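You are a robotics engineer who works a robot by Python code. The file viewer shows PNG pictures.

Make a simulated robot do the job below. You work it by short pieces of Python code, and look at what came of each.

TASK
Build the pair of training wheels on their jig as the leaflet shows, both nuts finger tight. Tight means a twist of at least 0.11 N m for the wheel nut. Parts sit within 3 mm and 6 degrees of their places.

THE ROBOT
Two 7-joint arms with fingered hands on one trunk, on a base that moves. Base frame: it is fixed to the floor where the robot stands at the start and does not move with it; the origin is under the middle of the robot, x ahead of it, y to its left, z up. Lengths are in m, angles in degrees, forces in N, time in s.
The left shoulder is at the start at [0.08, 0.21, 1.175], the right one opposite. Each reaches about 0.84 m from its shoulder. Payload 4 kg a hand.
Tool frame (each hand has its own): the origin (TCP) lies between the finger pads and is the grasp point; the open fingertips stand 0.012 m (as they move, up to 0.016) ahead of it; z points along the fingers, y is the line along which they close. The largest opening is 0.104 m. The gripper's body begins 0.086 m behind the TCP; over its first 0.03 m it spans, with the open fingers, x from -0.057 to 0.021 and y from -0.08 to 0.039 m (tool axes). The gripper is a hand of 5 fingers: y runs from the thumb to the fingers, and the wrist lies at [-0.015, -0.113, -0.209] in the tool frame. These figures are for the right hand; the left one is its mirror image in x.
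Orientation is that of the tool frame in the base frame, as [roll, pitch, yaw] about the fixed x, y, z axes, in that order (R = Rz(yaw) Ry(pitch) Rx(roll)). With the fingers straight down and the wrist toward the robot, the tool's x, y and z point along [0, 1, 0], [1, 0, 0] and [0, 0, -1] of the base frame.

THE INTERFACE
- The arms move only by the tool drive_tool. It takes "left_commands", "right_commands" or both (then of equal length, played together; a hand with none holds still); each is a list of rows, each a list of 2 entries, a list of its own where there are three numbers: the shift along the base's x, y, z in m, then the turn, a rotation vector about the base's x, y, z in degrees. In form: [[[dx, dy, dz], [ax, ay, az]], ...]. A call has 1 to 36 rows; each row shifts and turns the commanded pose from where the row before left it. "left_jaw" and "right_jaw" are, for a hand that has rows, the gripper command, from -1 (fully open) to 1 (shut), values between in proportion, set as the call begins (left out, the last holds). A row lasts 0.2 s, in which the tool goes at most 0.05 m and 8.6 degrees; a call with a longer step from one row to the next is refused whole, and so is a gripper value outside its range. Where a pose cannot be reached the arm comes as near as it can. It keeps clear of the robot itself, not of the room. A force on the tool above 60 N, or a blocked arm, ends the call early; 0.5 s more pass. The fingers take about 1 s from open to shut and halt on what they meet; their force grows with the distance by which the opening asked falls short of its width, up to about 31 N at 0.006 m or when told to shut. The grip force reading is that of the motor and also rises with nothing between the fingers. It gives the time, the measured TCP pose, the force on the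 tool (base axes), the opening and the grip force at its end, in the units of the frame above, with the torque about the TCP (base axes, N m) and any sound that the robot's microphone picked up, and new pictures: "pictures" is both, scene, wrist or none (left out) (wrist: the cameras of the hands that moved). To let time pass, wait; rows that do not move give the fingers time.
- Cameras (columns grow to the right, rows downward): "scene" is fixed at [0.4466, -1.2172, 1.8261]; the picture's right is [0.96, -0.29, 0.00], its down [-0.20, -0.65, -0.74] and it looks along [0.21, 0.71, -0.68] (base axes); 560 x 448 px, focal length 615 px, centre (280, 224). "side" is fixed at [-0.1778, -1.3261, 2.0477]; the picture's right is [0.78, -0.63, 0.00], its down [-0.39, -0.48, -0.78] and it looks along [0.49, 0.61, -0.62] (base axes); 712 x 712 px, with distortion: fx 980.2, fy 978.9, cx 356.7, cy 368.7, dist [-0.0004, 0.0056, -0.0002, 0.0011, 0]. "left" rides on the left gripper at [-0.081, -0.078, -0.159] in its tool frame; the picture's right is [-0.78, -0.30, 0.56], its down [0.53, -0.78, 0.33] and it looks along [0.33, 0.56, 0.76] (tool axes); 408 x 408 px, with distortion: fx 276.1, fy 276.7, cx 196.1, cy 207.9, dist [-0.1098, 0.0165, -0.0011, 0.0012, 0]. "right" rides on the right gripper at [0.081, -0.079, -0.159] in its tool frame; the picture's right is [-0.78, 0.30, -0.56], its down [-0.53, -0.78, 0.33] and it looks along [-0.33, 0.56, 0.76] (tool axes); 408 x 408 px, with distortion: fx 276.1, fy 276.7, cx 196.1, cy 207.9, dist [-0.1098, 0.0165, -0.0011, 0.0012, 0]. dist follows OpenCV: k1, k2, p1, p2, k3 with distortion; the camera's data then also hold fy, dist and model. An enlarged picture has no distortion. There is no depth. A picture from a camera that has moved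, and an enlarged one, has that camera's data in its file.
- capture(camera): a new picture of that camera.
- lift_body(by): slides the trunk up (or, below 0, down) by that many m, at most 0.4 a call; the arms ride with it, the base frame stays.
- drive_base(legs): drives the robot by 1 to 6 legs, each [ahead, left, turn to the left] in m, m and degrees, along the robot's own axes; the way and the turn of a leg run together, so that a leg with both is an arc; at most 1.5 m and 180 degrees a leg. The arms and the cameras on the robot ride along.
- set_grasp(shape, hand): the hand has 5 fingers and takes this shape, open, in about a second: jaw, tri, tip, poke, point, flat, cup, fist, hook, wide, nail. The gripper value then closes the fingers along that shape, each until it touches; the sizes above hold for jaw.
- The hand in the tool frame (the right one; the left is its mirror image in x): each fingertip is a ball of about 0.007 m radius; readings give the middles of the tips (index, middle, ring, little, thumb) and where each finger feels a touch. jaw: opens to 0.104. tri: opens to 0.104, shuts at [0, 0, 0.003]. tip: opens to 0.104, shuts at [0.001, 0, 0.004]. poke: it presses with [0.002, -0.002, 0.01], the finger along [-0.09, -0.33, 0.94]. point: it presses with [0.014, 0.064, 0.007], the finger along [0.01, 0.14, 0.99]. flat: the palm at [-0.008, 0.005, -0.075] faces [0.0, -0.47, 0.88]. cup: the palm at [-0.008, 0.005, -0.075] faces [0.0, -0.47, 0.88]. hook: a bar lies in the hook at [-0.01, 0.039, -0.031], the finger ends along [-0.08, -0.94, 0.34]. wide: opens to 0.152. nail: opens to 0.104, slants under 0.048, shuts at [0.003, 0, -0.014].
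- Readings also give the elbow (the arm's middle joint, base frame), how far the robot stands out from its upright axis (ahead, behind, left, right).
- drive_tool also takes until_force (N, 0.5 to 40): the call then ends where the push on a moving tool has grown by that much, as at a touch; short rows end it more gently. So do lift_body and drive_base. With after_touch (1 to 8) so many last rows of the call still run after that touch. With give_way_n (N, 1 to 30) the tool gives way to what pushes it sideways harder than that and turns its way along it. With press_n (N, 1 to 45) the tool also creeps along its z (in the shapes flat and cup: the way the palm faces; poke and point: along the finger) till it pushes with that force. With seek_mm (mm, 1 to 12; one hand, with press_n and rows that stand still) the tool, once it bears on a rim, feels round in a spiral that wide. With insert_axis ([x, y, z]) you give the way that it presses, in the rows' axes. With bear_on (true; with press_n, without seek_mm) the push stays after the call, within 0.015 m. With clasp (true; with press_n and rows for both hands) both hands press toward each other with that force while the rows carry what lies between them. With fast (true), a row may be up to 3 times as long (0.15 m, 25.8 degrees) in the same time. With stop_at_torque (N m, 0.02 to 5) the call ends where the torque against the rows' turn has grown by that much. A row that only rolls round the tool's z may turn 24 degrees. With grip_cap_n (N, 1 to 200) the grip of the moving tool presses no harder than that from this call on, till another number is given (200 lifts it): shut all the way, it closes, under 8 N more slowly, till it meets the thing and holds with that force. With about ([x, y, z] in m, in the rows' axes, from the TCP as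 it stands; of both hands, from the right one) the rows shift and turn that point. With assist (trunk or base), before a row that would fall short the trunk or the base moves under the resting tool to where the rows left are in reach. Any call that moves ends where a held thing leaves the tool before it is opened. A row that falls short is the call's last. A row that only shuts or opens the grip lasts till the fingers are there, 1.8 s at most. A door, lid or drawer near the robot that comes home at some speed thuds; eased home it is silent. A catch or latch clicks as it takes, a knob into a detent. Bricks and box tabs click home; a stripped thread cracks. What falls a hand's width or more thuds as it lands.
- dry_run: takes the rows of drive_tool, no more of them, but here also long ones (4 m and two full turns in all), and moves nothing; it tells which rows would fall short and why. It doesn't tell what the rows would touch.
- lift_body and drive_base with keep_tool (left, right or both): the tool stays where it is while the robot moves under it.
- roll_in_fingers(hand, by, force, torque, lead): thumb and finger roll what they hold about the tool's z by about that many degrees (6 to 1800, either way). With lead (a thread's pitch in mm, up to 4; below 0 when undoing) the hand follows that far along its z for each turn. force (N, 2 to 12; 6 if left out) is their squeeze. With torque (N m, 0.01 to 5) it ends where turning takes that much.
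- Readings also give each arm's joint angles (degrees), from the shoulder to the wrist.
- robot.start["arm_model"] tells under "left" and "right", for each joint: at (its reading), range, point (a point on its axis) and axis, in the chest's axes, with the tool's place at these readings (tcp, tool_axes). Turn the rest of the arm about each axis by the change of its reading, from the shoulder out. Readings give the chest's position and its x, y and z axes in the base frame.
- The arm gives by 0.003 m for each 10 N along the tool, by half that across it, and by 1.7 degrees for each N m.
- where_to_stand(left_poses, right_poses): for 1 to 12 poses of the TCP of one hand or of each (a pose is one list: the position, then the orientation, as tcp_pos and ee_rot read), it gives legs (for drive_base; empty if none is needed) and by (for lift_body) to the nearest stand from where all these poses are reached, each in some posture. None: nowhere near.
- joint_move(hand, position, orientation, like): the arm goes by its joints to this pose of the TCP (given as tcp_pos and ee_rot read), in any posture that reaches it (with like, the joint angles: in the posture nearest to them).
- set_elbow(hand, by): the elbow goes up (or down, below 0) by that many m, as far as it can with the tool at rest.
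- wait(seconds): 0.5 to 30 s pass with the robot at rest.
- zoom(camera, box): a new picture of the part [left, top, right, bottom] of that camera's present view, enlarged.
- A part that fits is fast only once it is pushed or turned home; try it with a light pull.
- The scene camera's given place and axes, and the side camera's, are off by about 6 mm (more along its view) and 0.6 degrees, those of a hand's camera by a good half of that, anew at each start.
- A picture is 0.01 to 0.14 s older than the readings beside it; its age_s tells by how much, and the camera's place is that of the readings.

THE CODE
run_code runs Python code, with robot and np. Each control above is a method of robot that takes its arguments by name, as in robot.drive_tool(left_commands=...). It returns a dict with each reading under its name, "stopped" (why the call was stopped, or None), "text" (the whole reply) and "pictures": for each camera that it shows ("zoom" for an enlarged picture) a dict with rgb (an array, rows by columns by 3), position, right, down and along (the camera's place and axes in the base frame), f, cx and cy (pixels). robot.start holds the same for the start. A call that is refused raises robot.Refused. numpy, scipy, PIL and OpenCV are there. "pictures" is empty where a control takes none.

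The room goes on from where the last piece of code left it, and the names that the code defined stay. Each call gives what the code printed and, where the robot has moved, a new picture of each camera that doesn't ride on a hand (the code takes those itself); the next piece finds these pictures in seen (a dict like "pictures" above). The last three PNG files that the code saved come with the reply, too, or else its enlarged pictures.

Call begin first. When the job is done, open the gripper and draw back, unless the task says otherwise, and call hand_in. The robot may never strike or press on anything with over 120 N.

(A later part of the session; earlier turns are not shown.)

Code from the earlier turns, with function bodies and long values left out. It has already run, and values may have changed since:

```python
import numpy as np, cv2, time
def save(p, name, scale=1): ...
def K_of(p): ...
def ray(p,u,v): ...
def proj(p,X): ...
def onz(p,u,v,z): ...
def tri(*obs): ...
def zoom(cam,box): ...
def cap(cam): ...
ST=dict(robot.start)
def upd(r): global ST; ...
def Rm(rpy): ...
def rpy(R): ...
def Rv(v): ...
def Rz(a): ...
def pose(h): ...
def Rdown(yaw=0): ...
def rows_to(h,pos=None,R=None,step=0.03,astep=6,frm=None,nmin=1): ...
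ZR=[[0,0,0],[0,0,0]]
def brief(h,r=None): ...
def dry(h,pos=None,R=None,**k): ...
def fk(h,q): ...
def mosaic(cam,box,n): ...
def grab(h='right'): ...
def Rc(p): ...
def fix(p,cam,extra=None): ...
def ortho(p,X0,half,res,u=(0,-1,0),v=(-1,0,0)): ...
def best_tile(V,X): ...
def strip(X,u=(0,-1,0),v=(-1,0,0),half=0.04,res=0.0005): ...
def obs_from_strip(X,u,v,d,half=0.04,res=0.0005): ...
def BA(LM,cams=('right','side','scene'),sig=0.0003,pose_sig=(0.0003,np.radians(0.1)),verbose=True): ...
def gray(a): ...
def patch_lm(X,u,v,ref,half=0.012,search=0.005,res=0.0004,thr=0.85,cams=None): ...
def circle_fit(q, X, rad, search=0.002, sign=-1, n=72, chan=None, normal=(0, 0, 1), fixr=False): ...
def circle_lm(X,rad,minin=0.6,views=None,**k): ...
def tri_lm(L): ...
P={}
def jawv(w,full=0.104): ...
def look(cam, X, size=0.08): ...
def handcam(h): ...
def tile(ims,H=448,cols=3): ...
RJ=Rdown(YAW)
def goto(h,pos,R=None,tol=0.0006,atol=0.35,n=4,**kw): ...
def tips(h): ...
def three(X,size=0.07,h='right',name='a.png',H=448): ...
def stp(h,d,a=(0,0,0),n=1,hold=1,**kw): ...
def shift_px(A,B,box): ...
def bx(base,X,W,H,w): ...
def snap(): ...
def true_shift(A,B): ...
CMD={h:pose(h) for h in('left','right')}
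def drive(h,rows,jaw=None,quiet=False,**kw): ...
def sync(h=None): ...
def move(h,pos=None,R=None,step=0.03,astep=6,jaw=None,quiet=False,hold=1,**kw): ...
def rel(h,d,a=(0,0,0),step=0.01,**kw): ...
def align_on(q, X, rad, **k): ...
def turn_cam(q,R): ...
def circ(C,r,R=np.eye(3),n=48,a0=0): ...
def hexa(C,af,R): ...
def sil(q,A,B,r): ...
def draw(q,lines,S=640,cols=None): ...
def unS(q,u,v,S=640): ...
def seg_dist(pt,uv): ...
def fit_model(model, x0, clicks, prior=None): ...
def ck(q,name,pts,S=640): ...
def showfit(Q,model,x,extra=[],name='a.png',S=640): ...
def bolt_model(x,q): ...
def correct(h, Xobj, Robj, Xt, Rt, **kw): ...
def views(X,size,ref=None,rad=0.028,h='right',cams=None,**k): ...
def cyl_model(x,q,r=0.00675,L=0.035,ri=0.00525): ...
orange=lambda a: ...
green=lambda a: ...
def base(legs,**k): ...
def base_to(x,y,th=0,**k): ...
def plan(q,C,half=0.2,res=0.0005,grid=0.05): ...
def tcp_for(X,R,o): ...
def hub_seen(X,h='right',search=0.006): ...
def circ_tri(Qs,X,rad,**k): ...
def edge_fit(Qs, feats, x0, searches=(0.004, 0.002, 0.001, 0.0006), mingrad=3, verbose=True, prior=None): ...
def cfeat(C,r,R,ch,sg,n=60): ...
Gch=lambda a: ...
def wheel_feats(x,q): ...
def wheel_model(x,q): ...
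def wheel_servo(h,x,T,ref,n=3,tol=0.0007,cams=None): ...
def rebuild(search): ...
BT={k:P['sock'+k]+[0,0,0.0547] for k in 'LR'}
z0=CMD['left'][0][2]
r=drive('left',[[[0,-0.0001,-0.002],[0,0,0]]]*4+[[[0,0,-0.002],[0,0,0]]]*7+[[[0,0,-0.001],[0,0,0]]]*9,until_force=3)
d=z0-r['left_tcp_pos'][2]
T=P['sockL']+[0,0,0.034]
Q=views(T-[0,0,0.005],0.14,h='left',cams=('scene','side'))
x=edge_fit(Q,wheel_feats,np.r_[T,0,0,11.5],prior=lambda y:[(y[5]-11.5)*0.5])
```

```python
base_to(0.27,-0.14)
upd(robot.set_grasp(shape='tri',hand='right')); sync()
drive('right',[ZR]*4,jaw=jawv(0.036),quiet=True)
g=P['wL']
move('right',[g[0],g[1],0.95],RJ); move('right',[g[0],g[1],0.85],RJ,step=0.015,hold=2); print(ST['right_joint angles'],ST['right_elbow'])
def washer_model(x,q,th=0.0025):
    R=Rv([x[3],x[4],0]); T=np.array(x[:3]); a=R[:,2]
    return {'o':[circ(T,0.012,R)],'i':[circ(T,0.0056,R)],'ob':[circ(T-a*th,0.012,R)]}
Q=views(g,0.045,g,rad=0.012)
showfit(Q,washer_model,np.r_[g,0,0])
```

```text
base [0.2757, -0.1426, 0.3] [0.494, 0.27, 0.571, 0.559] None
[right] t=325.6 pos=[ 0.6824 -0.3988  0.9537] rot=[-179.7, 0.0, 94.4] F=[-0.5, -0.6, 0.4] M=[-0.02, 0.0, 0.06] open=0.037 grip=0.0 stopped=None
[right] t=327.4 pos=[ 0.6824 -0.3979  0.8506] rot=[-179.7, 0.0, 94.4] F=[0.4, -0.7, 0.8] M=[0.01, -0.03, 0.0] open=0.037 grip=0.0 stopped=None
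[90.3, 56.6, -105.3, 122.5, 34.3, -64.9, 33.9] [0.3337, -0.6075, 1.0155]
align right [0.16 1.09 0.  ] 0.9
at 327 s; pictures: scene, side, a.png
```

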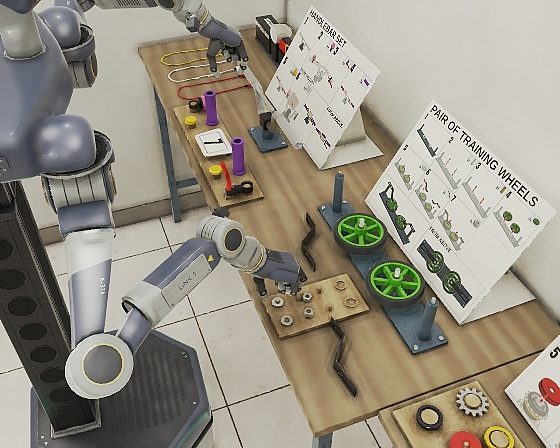

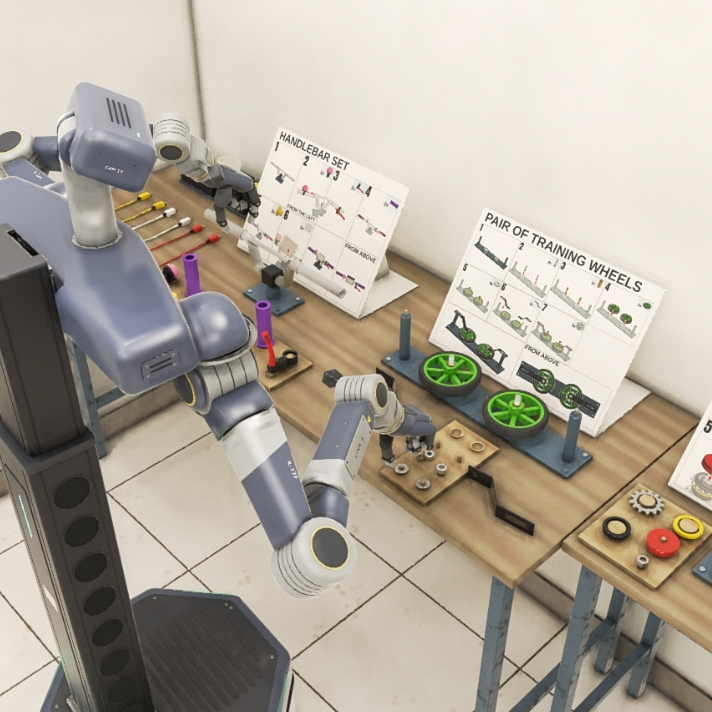

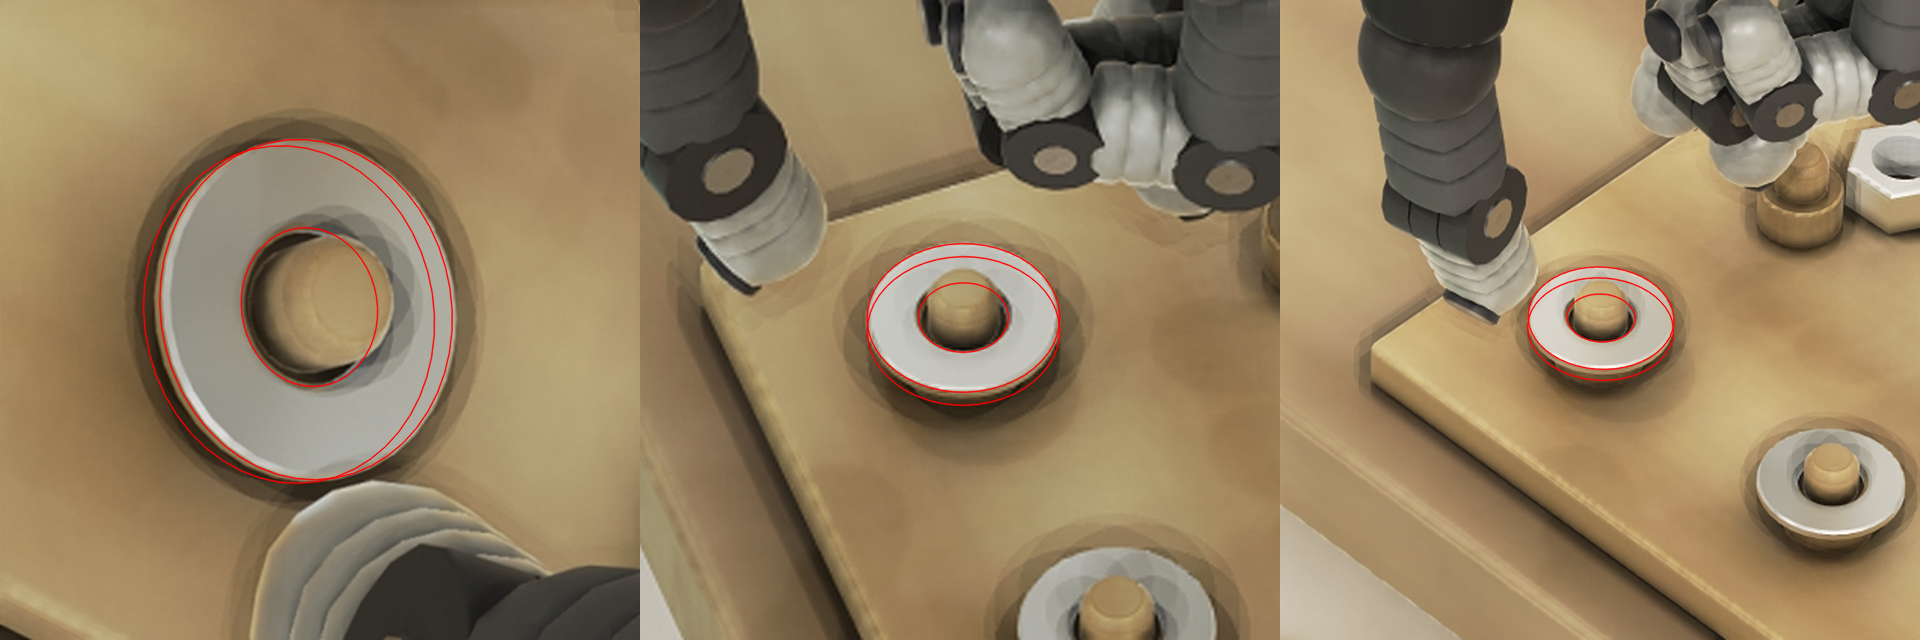

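```python
def off_centre(h,g,rad,pc,R=None,**k):
    q=look(h,g,rad*4); c=circle_fit(q,g,rad,search=k.pop('search',0.003),fixr=True,**k)
    p0,R0=pose(h); e=p0-c[0]+R0@np.array(pc); e[2]=0; print('off centre',(e*1000).round(2),'share',round(c[2],2)); return e
PCT=[0,0.0,0]
e=off_centre('right',g,0.012,PCT)
move('right',np.r_[CMD['right'][0][:2]-0.7*e[:2],0.829],RJ,step=0.005,hold=2)
e=off_centre('right',g,0.012,PCT)
r=drive('right',[[[-e[0]*0.2,-e[1]*0.2,-0.001],[0,0,0]]]*3+[[[0,0,-0.001],[0,0,0]]]*9,until_force=2)
print(ST['right_fingertips'],ST.get('right_touch'))
e=off_centre('right',g,0.012,PCT)
Q=views(g,0.06)
showfit(Q,washer_model,np.r_[g,0,0])
```

```text
off centre [ 0.96 -0.    0.  ] share 0.93
[right] t=328.9 pos=[ 0.6819 -0.3993  0.8305] rot=[179.8, 0.3, 95.0] F=[0.8, -0.8, -0.3] M=[0.0, -0.02, -0.01] open=0.037 grip=0.1 stopped=None
off centre [1.22 0.15 0.  ] share 0.96
[right] t=331.9 pos=[ 0.68   -0.3991  0.8222] rot=[179.7, 0.2, 95.0] F=[1.0, -1.3, 2.0] M=[0.03, -0.05, -0.01] open=0.0368 grip=0.1 stopped=stopped in row 12 (right hand): the force on the tool changed by as much as was asked; the commanded pose now lies on the row's line, as far along as the tool got
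[[0.0091, 0.0248, 0.0034], [-0.0091, 0.0252, 0.0035], [-0.0249, -0.0073, -0.055], [-0.0359, -0.0073, -0.0614], [0.0006, -0.0251, 0.0033]] [[0.0132, 0.0265, 0.0118], None, None, None, None]
off centre [-1.27  0.11  0.  ] share 0.92
at 332 s; pictures: scene, side, a.png
```

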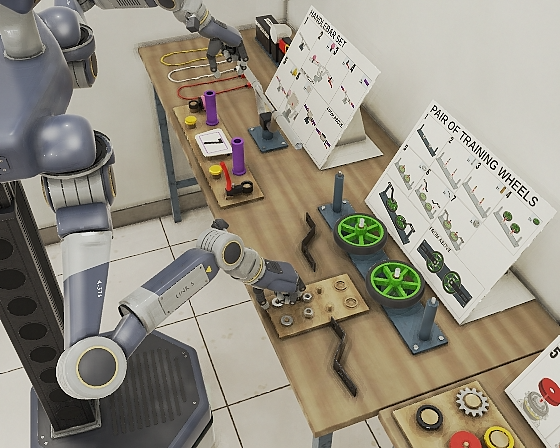

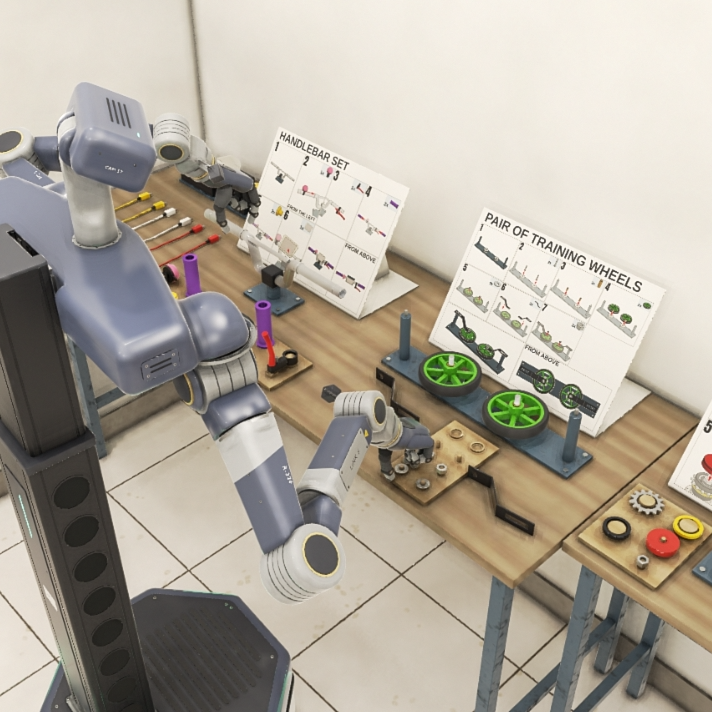

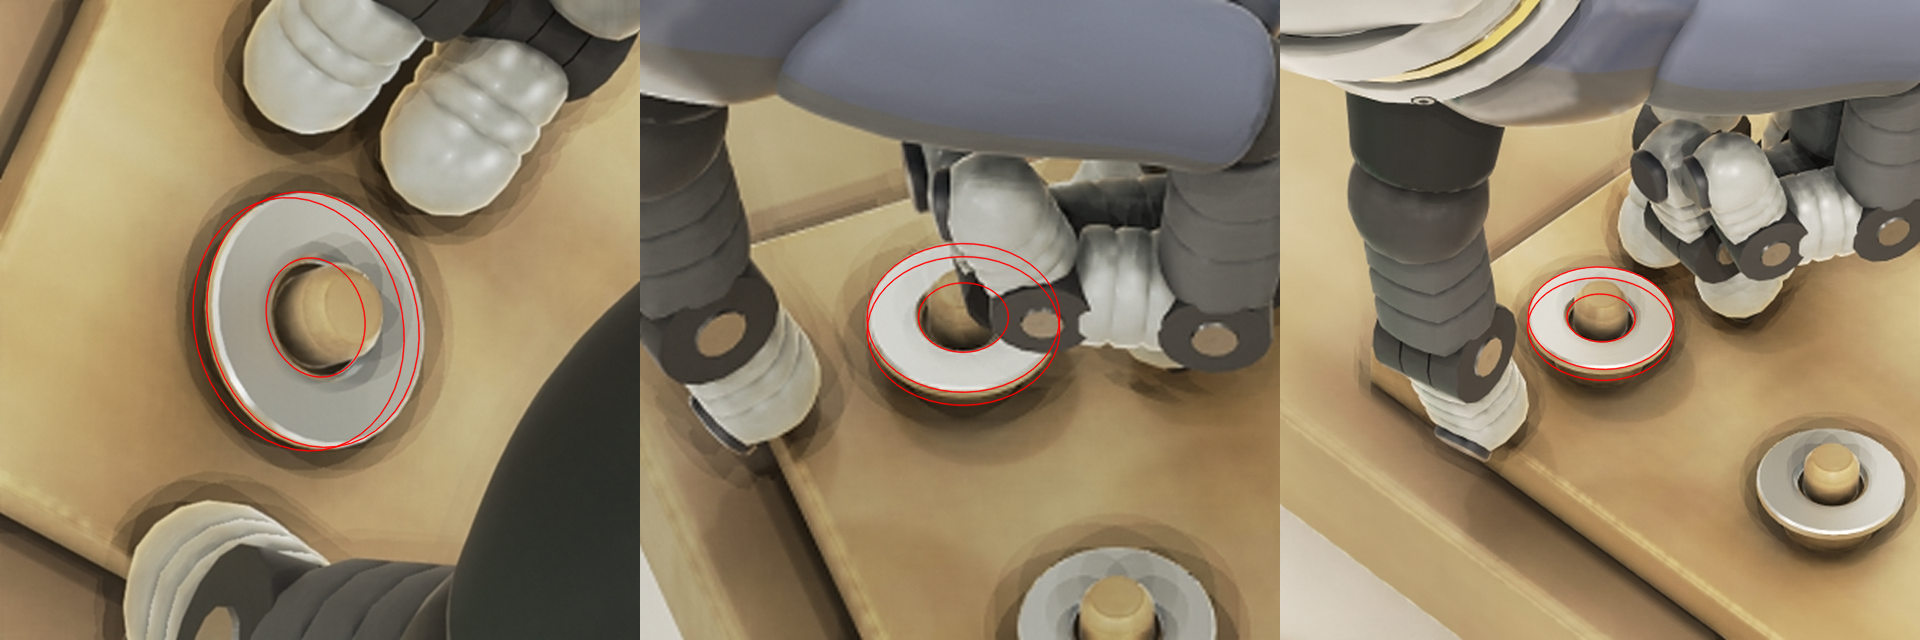

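```python
drive('right',[[[0.001,0,0.001],[0,0,0]],ZR,ZR]); print(ST.get('right_touch'))
r=drive('right',[ZR]*8,jaw=1,grip_cap_n=6); print(ST['right_fingertips'],ST.get('right_touch'))
Q1=views(g,0.06)
rel('right',[0,0,0.015],step=0.003); print(ST['right_fingertips'],ST.get('right_touch'))
Q=views(g+[0,0,0.015],0.06)
save(tile(Q1+Q,500),'a.png')
```

```text
[right] t=332.5 pos=[ 0.6821 -0.398   0.8216] rot=[179.8, 0.3, 95.0] F=[0.2, 0.9, -0.3] M=[0.0, 0.0, 0.01] open=0.0369 grip=0.1 stopped=None
[[0.0132, 0.0265, 0.0118], None, None, None, None]
[right] t=334.9 pos=[ 0.6821 -0.398   0.8217] rot=[179.8, 0.3, 95.0] F=[-0.8, -0.5, -0.3] M=[0.01, -0.01, -0.02] open=0.0179 grip=5.5 stopped=None
[[0.0091, 0.0136, 0.0038], [-0.0088, 0.0162, 0.0028], [-0.026, -0.0062, -0.0628], [-0.0354, -0.0071, -0.0678], [0.0002, -0.0171, 0.0035]] [[0.0059, 0.0104, 0.0046], [-0.0058, 0.0108, 0.0029], None, None, [0.0005, -0.0111, 0.0031]]
[right] t=336.4 pos=[ 0.6836 -0.3997  0.8357] rot=[179.8, 0.3, 95.0] F=[-0.4, 0.1, 0.8] M=[-0.02, 0.01, 0.01] open=0.0185 grip=5.6 stopped=None
[[0.0091, 0.0136, 0.0038], [-0.0088, 0.0162, 0.0028], [-0.0253, -0.0055, -0.0639], [-0.0368, -0.0066, -0.0698], [0.0002, -0.0171, 0.0035]] [[0.0071, 0.0089, 0.0038], [-0.0053, 0.0119, 0.0027], None, None, [0.0001, -0.0107, 0.0032]]
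at 336 s; pictures: scene, side, a.png
```

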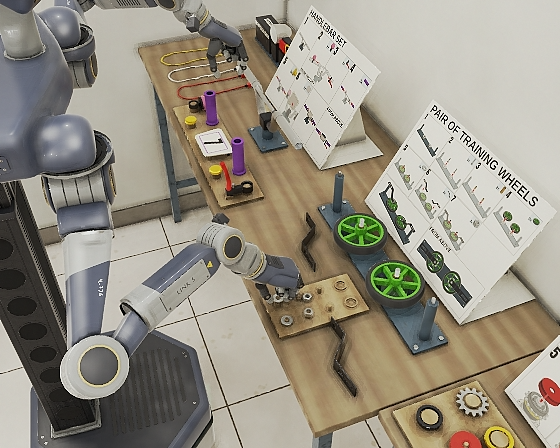

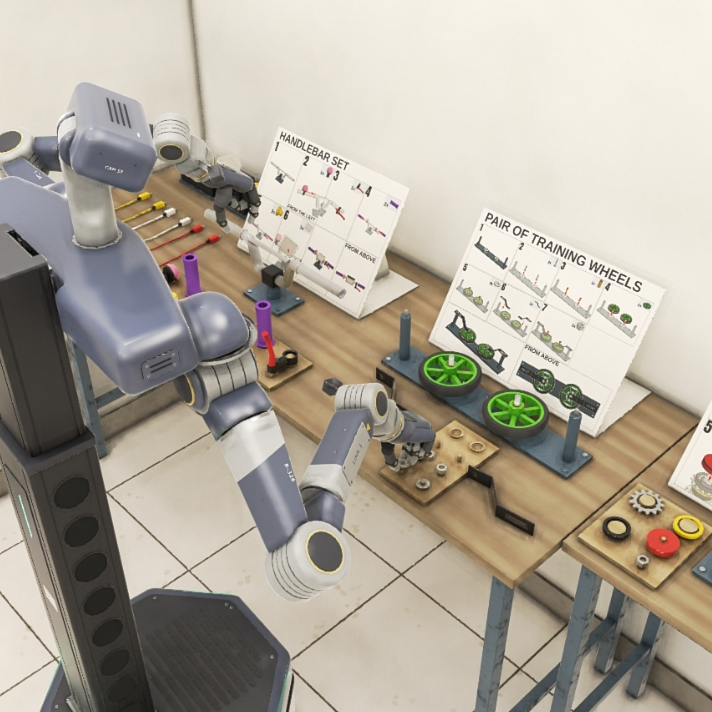

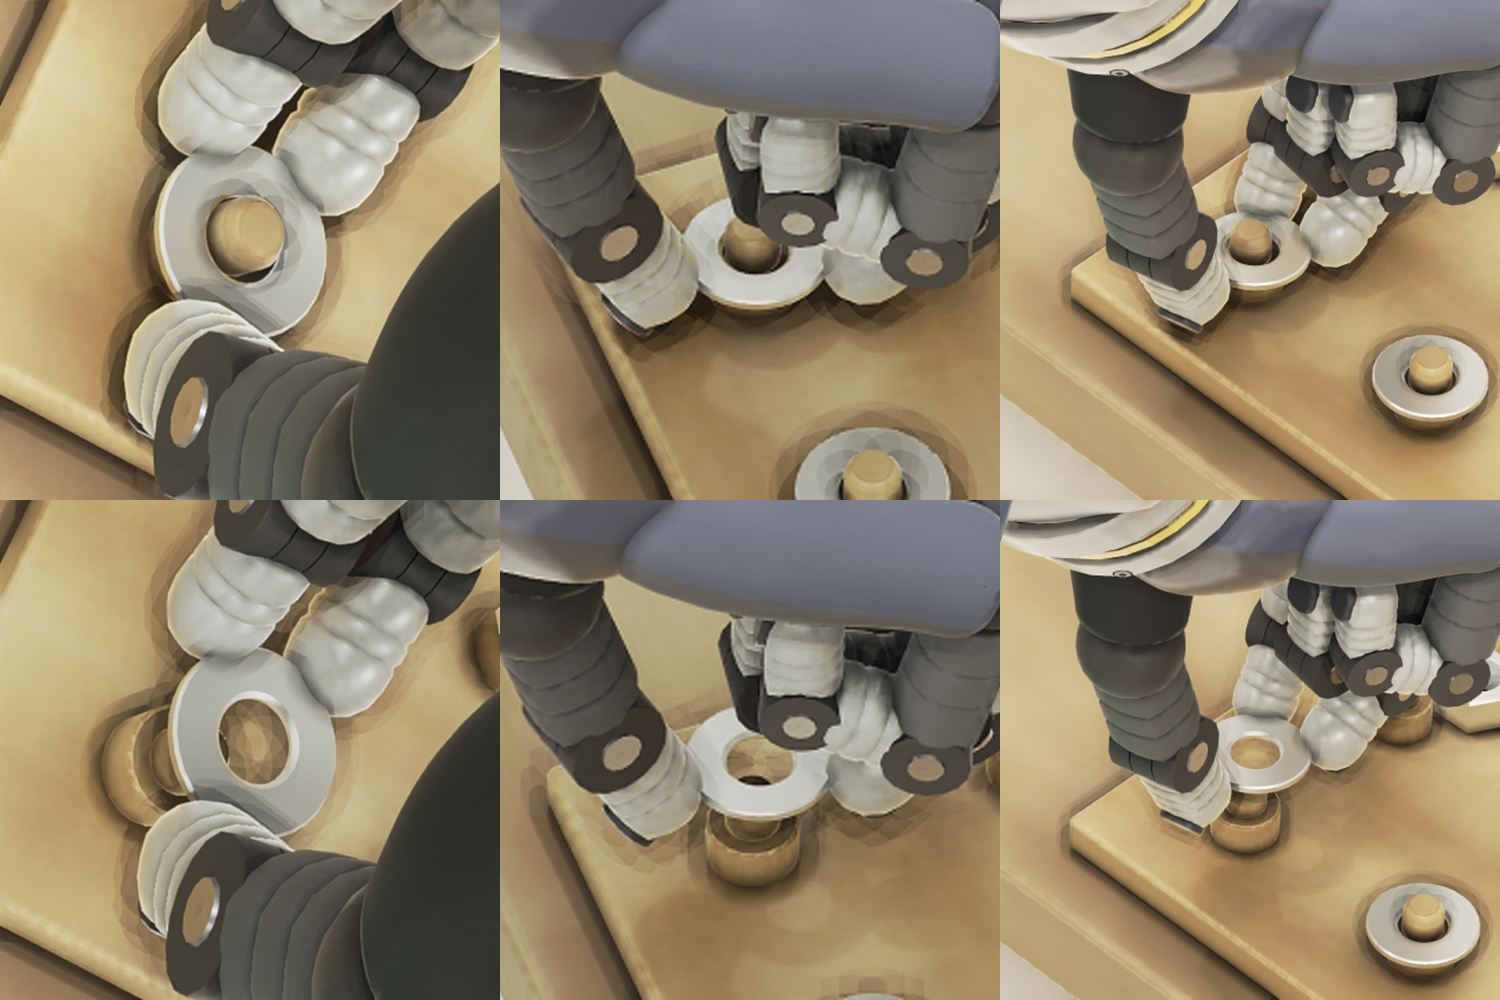

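```python
rel('right',[0,0,0.085],step=0.015)
def bolt_top(k):
    out=[]
    for c in('scene','side'):
        q=look(c,BT[k],0.04); cc=circle_fit(q,BT[k],0.005,search=0.002,fixr=True,chan=Bch,sign=-1); out.append((q,*proj(q,cc[0]))); print(k,c,((cc[0]-P['sock'+k])*1000).round(2),round(cc[2],2))
    return out
Bch=lambda a:a[...,2]
RIM={}
for k in 'LR':
    o=bolt_top(k); print(tri(*o))
    Qw=views(P['sock'+k]+[0,0,0.03],0.14,cams=('scene','side'))
    xw=edge_fit(Qw,wheel_feats,np.r_[P['sock'+k]+[0,0,0.034],0,0,11.5],prior=lambda y:[(y[5]-11.5)*5,(y[2]-0.8613)*5000]); RIM[k]=xw[:3]-[0,0,0.0115]; print((xw[:3]-P['sock'+k])*1000,xw[3:])
def rim_views(X,size,k,h='right',cams=None):
    out=[]
    for c in cams or (h,'scene','side'):
        q=look(c,X,size)
        if c in('left','right'): q=turn_cam(q,align_on(look(c,RIM[k],0.135),RIM[k],0.0513,chan=green,search=0.003,n=144))
        out.append(q)
    return out
offw=np.array([0.0003,0.0005,0.0025])
T=BT['L']+[0,0,0.007]
move('right',np.r_[(T-RJ@offw)[:2],0.92],RJ,step=0.02)
move('right',T-RJ@offw,RJ,step=0.008,hold=2)
Q=rim_views(T-[0,0,0.004],0.05,'L')
def washer_feats(x,q):
    R=Rv([x[3],x[4],0]); T=np.array(x[:3])
    return [cfeat(T,0.012,R,Bch,-1,80),cfeat(T,0.0056,R,Bch,0,40)]
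x=edge_fit(Q,washer_feats,np.r_[T,0,0],searches=(0.0025,0.0015,0.0008,0.0005),prior=lambda y:y[3:5]*0.05); print((x[:3]-BT['L'])*1000,x[3:])
showfit(Q,lambda x,q:washer_model(x,q,0.002),x,extra=[circ(BT['L'],0.005)])
```

```text
[right] t=338.2 pos=[ 0.681  -0.3988  0.9217] rot=[179.8, 0.3, 95.0] F=[1.2, 0.0, 0.7] M=[0.0, -0.01, 0.02] open=0.0185 grip=4.8 stopped=None
L scene [-0.26  0.02 54.7 ] 0.68
L side [-0.48 -0.11 54.7 ] 0.65
(array([ 0.9167, -0.2732,  0.8817]), [0.06, 0.06])
edge fit: inliers 237 of 316 per view [156, 158]
[-1.169  -0.0147 34.0279] [ 0.0056  0.0169 11.4101]
R scene [-0.52 -0.13 54.7 ] 0.65
R side [-0.61 -0.14 54.7 ] 0.67
(array([ 0.9297, -0.4368,  0.8818]), [0.01, 0.01])
edge fit: inliers 220 of 316 per view [157, 157]
[-1.726  -0.3336 34.0219] [ 0.066  -0.0081 11.4626]
[right] t=341.5 pos=[ 0.9162 -0.2726  0.9185] rot=[179.9, -0.2, 94.5] F=[-0.2, 0.3, -0.2] M=[0.03, 0.01, -0.01] open=0.0167 grip=5.4 stopped=None
[right] t=342.8 pos=[ 0.918  -0.2743  0.8906] rot=[179.9, -0.1, 94.5] F=[0.8, -1.0, -0.3] M=[0.0, 0.05, -0.02] open=0.0167 grip=6.5 stopped=None
align right [1.3  1.74 0.  ] 0.81
edge fit: inliers 196 of 293 per view [100, 101, 90]
[-0.4608 -2.8485  7.8394] [-1.3714  1.3525]
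at 343 s; pictures: scene, side, a.png
```

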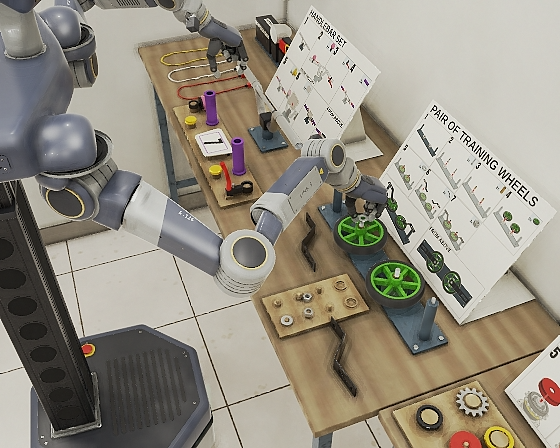

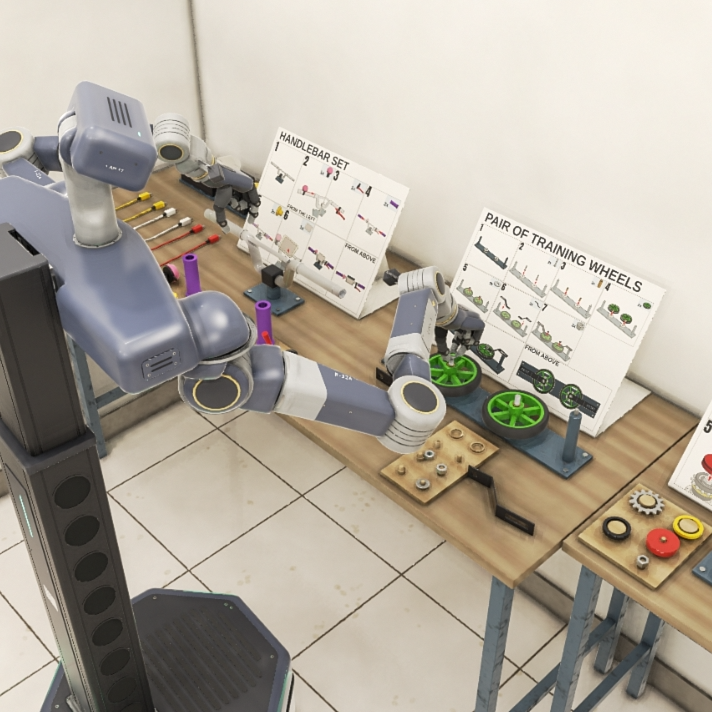

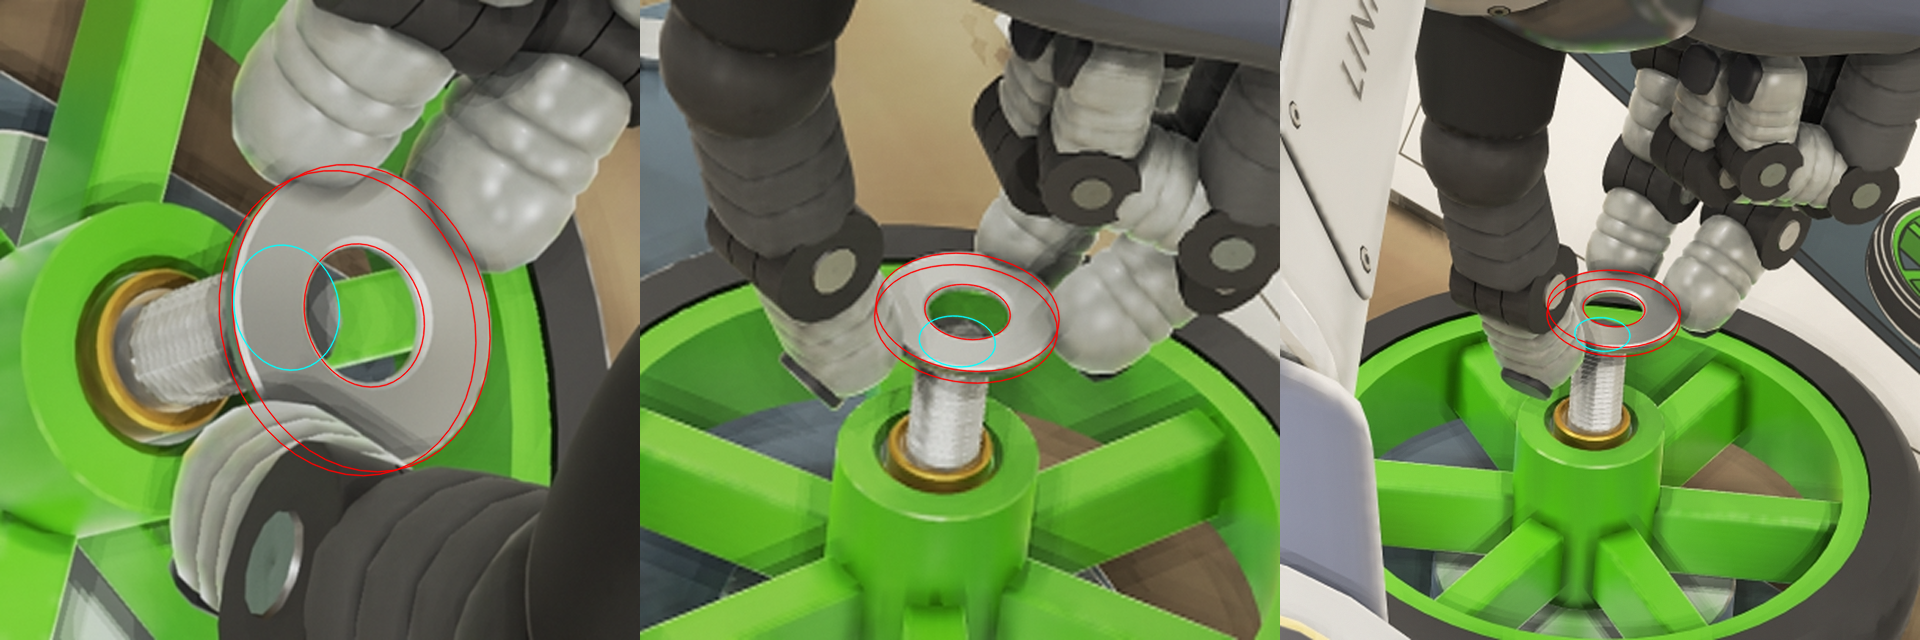

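```python
BT['L']=np.array([0.9165,-0.2734,0.8818]); BT['R']=np.array([0.9297,-0.4368,0.8818])
def servo(h,x,T,measure,tol=0.0004,n=6,level=False,zfree=0.001):
    Q=None
    for i in range(n):
        e=np.array(T)-x[:3]
        if level and np.hypot(x[3],x[4])>1.5:
            correct(h,x[:3],Rv([x[3],x[4],0]),T,np.eye(3),step=0.004,astep=3,hold=2,quiet=True); x=np.r_[T,0,0,x[5:]]
        elif np.linalg.norm(e)<0.0015:
            drive(h,[[[e[0]*0.8,e[1]*0.8,0.003],[0,0,0]],ZR,[[0,0,-0.003+e[2]*0.8],[0,0,0]],ZR,ZR],quiet=True); x=np.r_[T,x[3:]]
        else:
            rel(h,e,step=0.004,hold=2,quiet=True); x=np.r_[T,x[3:]]
        x,Q=measure(x); print('  servo',((x[:3]-T)*1000).round(2),x[3:].round(2))
        if np.linalg.norm((x[:3]-T)[:2])<tol and (not level or np.hypot(x[3],x[4])<2): break
    return x,Q
def meas_washer(k):
    def f(x):
        Q=rim_views(x[:3]-[0,0,0.003],0.05,k)
        return edge_fit(Q,washer_feats,x,searches=(0.002,0.0012,0.0008,0.0005),prior=lambda y:y[3:5]*0.05),Q
    return f
T=BT['L']+[0,0,0.0042]
x,Q=servo('right',x,T,meas_washer('L'))
showfit(Q,lambda x,q:washer_model(x,q,0.002),x,extra=[circ(BT['L'],0.005)])
```

```text
align right [-0.41  0.24  0.  ] 0.77
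edge fit: inliers 195 of 284 per view [98, 97, 87]
  servo [ 0.35 -0.06 -0.02] [-1.58  0.69]
at 344 s; pictures: scene, side, a.png
```

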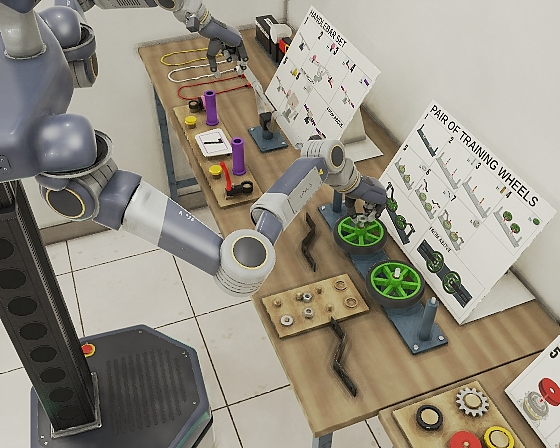

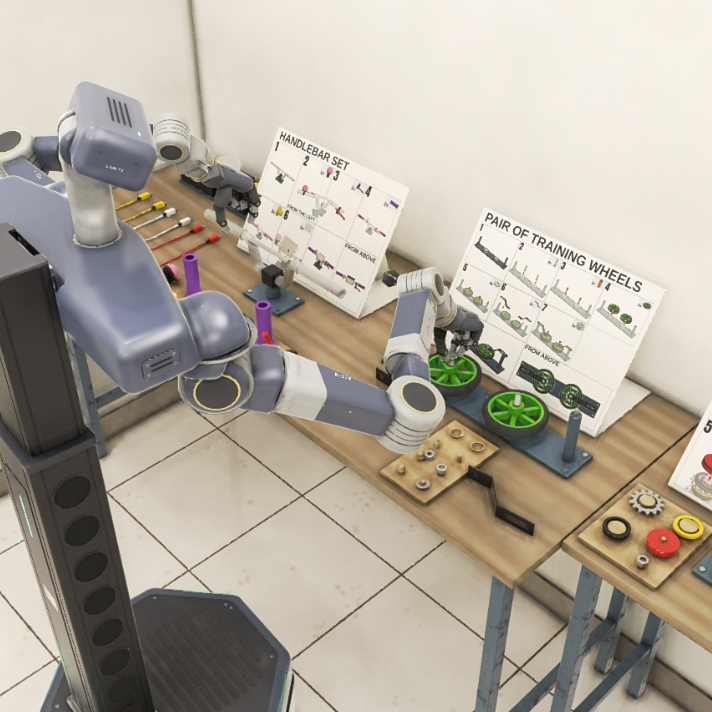

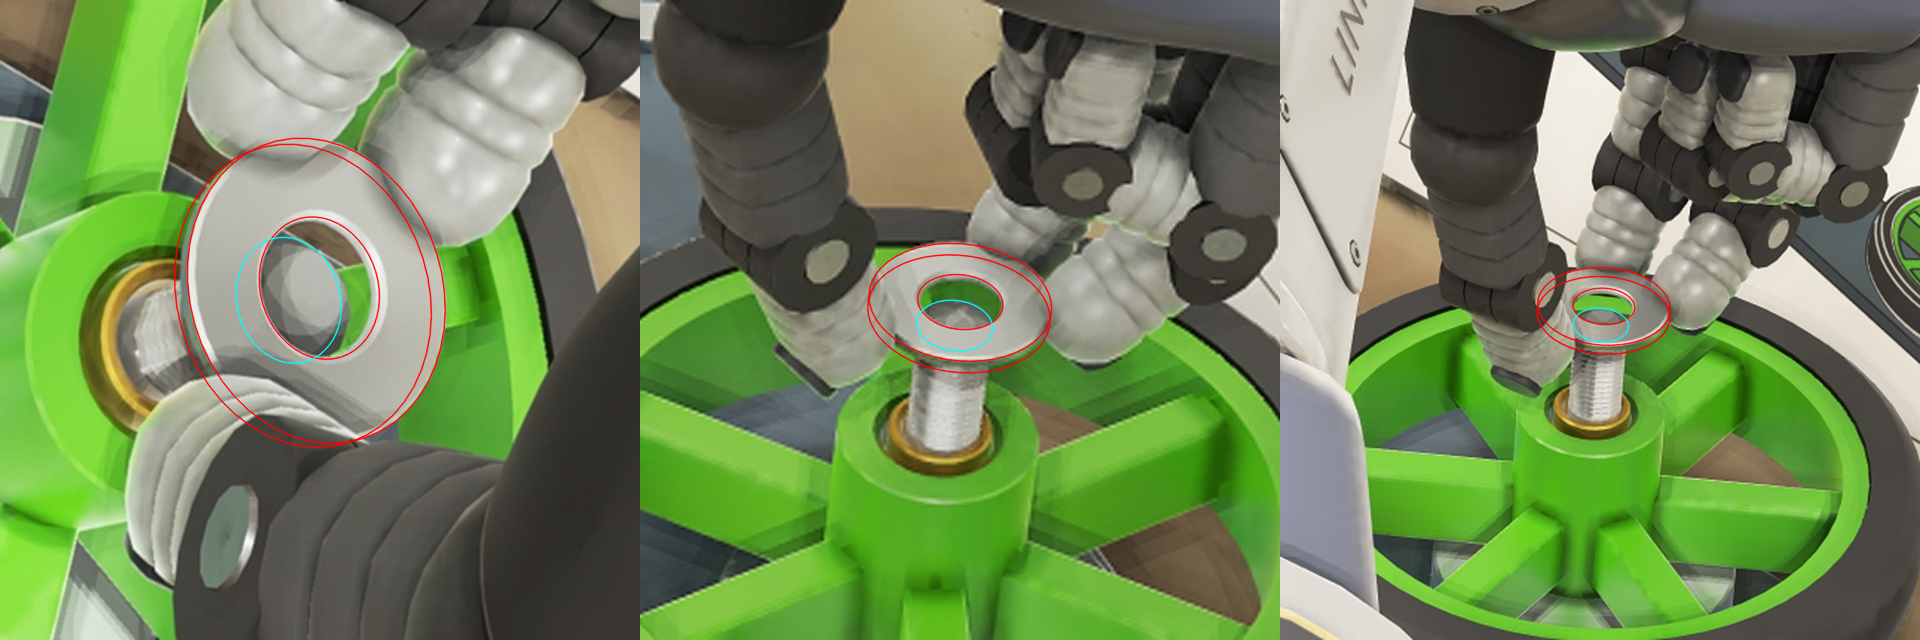

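```python
z0=CMD['right'][0][2]
r=drive('right',[[[-0.0001,0,-0.001],[0,0,0]]]*2+[[[0,0,-0.001],[0,0,0]]]*15,until_force=2); d=z0-r['right_tcp_pos'][2]; print(d,ST.get('right_touch'))
Q=views(T-[0,0,d],0.05)
save(tile(Q,500),'a.png')
```

```text
[right] t=347.4 pos=[ 0.9167 -0.272   0.8705] rot=[179.9, -0.2, 94.5] F=[-0.2, 0.1, -1.0] M=[-0.03, 0.02, -0.01] open=0.0187 grip=4.0 stopped=None
0.01668929113285289 [[0.0061, 0.0085, 0.0042], [-0.0061, 0.0102, 0.0026], None, None, [0.0001, -0.0112, 0.0031]]
at 347 s; pictures: scene, side, a.png
```

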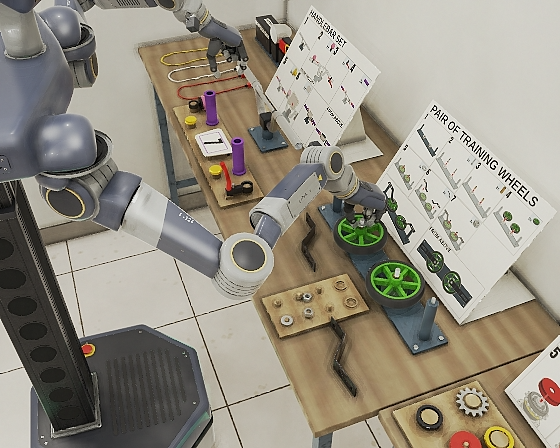

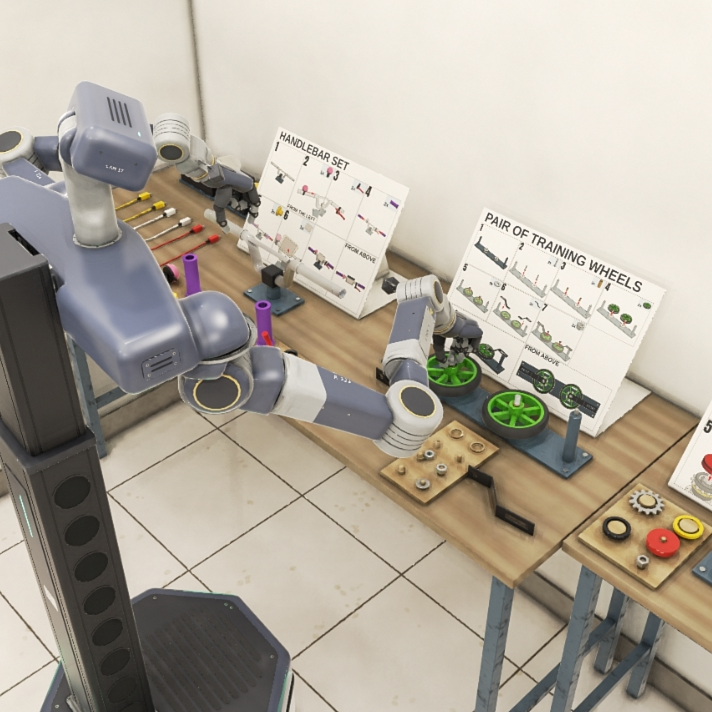

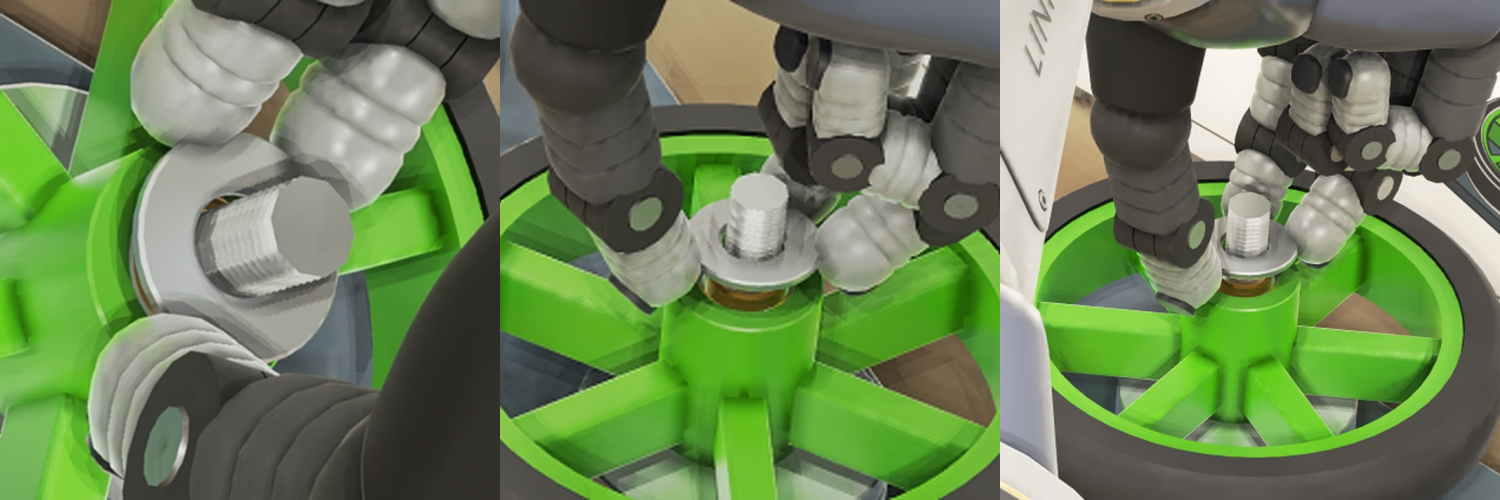

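```python
drive('right',[[[0,0,-0.001],[0,0,0]]]*2,until_force=1.5)
drive('right',[ZR]*4,jaw=jawv(0.034))
rel('right',[0,0,0.055],step=0.012)
i1=look('right',BT['L']-[0,0,0.015],0.06)
g=P['wR']; R2=Rdown(55)
move('right',[g[0],g[1],0.92],R2); move('right',[g[0],g[1],0.85],R2,step=0.015,hold=2)
e=off_centre('right',g,0.012,PCT)
move('right',np.r_[CMD['right'][0][:2]-0.7*e[:2],0.830],R2,step=0.005,hold=2)
e=off_centre('right',g,0.012,PCT)
r=drive('right',[[[-e[0]*0.2,-e[1]*0.2,-0.001],[0,0,0]]]*3+[[[0,0,-0.001],[0,0,0]]]*9,until_force=2)
print(ST['right_fingertips'],ST.get('right_touch'))
e=off_centre('right',g,0.012,PCT)
save(tile([i1]+views(g,0.07),450,4),'a.png')
```

```text
[right] t=348.1 pos=[ 0.9166 -0.271   0.8688] rot=[179.8, -0.2, 94.5] F=[1.5, -0.4, 1.4] M=[0.0, -0.03, 0.0] open=0.0188 grip=4.4 stopped=None
[right] t=349.8 pos=[ 0.9159 -0.2712  0.8676] rot=[179.9, -0.2, 94.5] F=[-0.6, -0.2, 0.4] M=[-0.02, -0.02, -0.01] open=0.0342 grip=0.1 stopped=None
[right] t=351.2 pos=[ 0.9164 -0.269   0.9234] rot=[179.9, -0.2, 94.5] F=[-0.6, -0.4, -0.5] M=[-0.01, 0.03, 0.01] open=0.0342 grip=0.0 stopped=None
[right] t=353.9 pos=[ 0.6873 -0.4511  0.9182] rot=[-179.8, -0.2, 145.0] F=[-0.3, -1.5, 0.8] M=[0.01, 0.03, -0.01] open=0.0342 grip=0.2 stopped=None
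[right] t=355.5 pos=[ 0.6858 -0.4504  0.8494] rot=[-179.8, -0.1, 145.0] F=[-0.2, 0.7, -0.3] M=[-0.01, -0.01, 0.0] open=0.0342 grip=0.1 stopped=None
off centre [-0.3   1.11  0.  ] share 0.86
[right] t=356.8 pos=[ 0.687  -0.4521  0.8308] rot=[-179.8, -0.1, 145.0] F=[0.6, 0.1, 0.3] M=[0.02, -0.01, -0.02] open=0.0342 grip=0.0 stopped=None
off centre [ 1.52 -2.02  0.  ] share 0.96
[right] t=359.6 pos=[ 0.6849 -0.4495  0.8207] rot=[-179.8, 0.0, 145.0] F=[0.2, 0.1, 1.3] M=[-0.01, -0.02, 0.03] open=0.0343 grip=0.0 stopped=stopped in row 11 (right hand): the force on the tool changed by as much as was asked; the commanded pose now lies on the row's line, as far along as the tool got
[[0.0086, 0.023, 0.0044], [-0.0094, 0.024, 0.0042], [-0.0252, -0.0072, -0.0548], [-0.0372, -0.0078, -0.0623], [-0.0003, -0.0248, 0.0024]] [None, [-0.0133, 0.023, 0.0119], None, None, None]
off centre [-1.15  1.06  0.  ] share 0.9
at 360 s; pictures: scene, side, a.png
```

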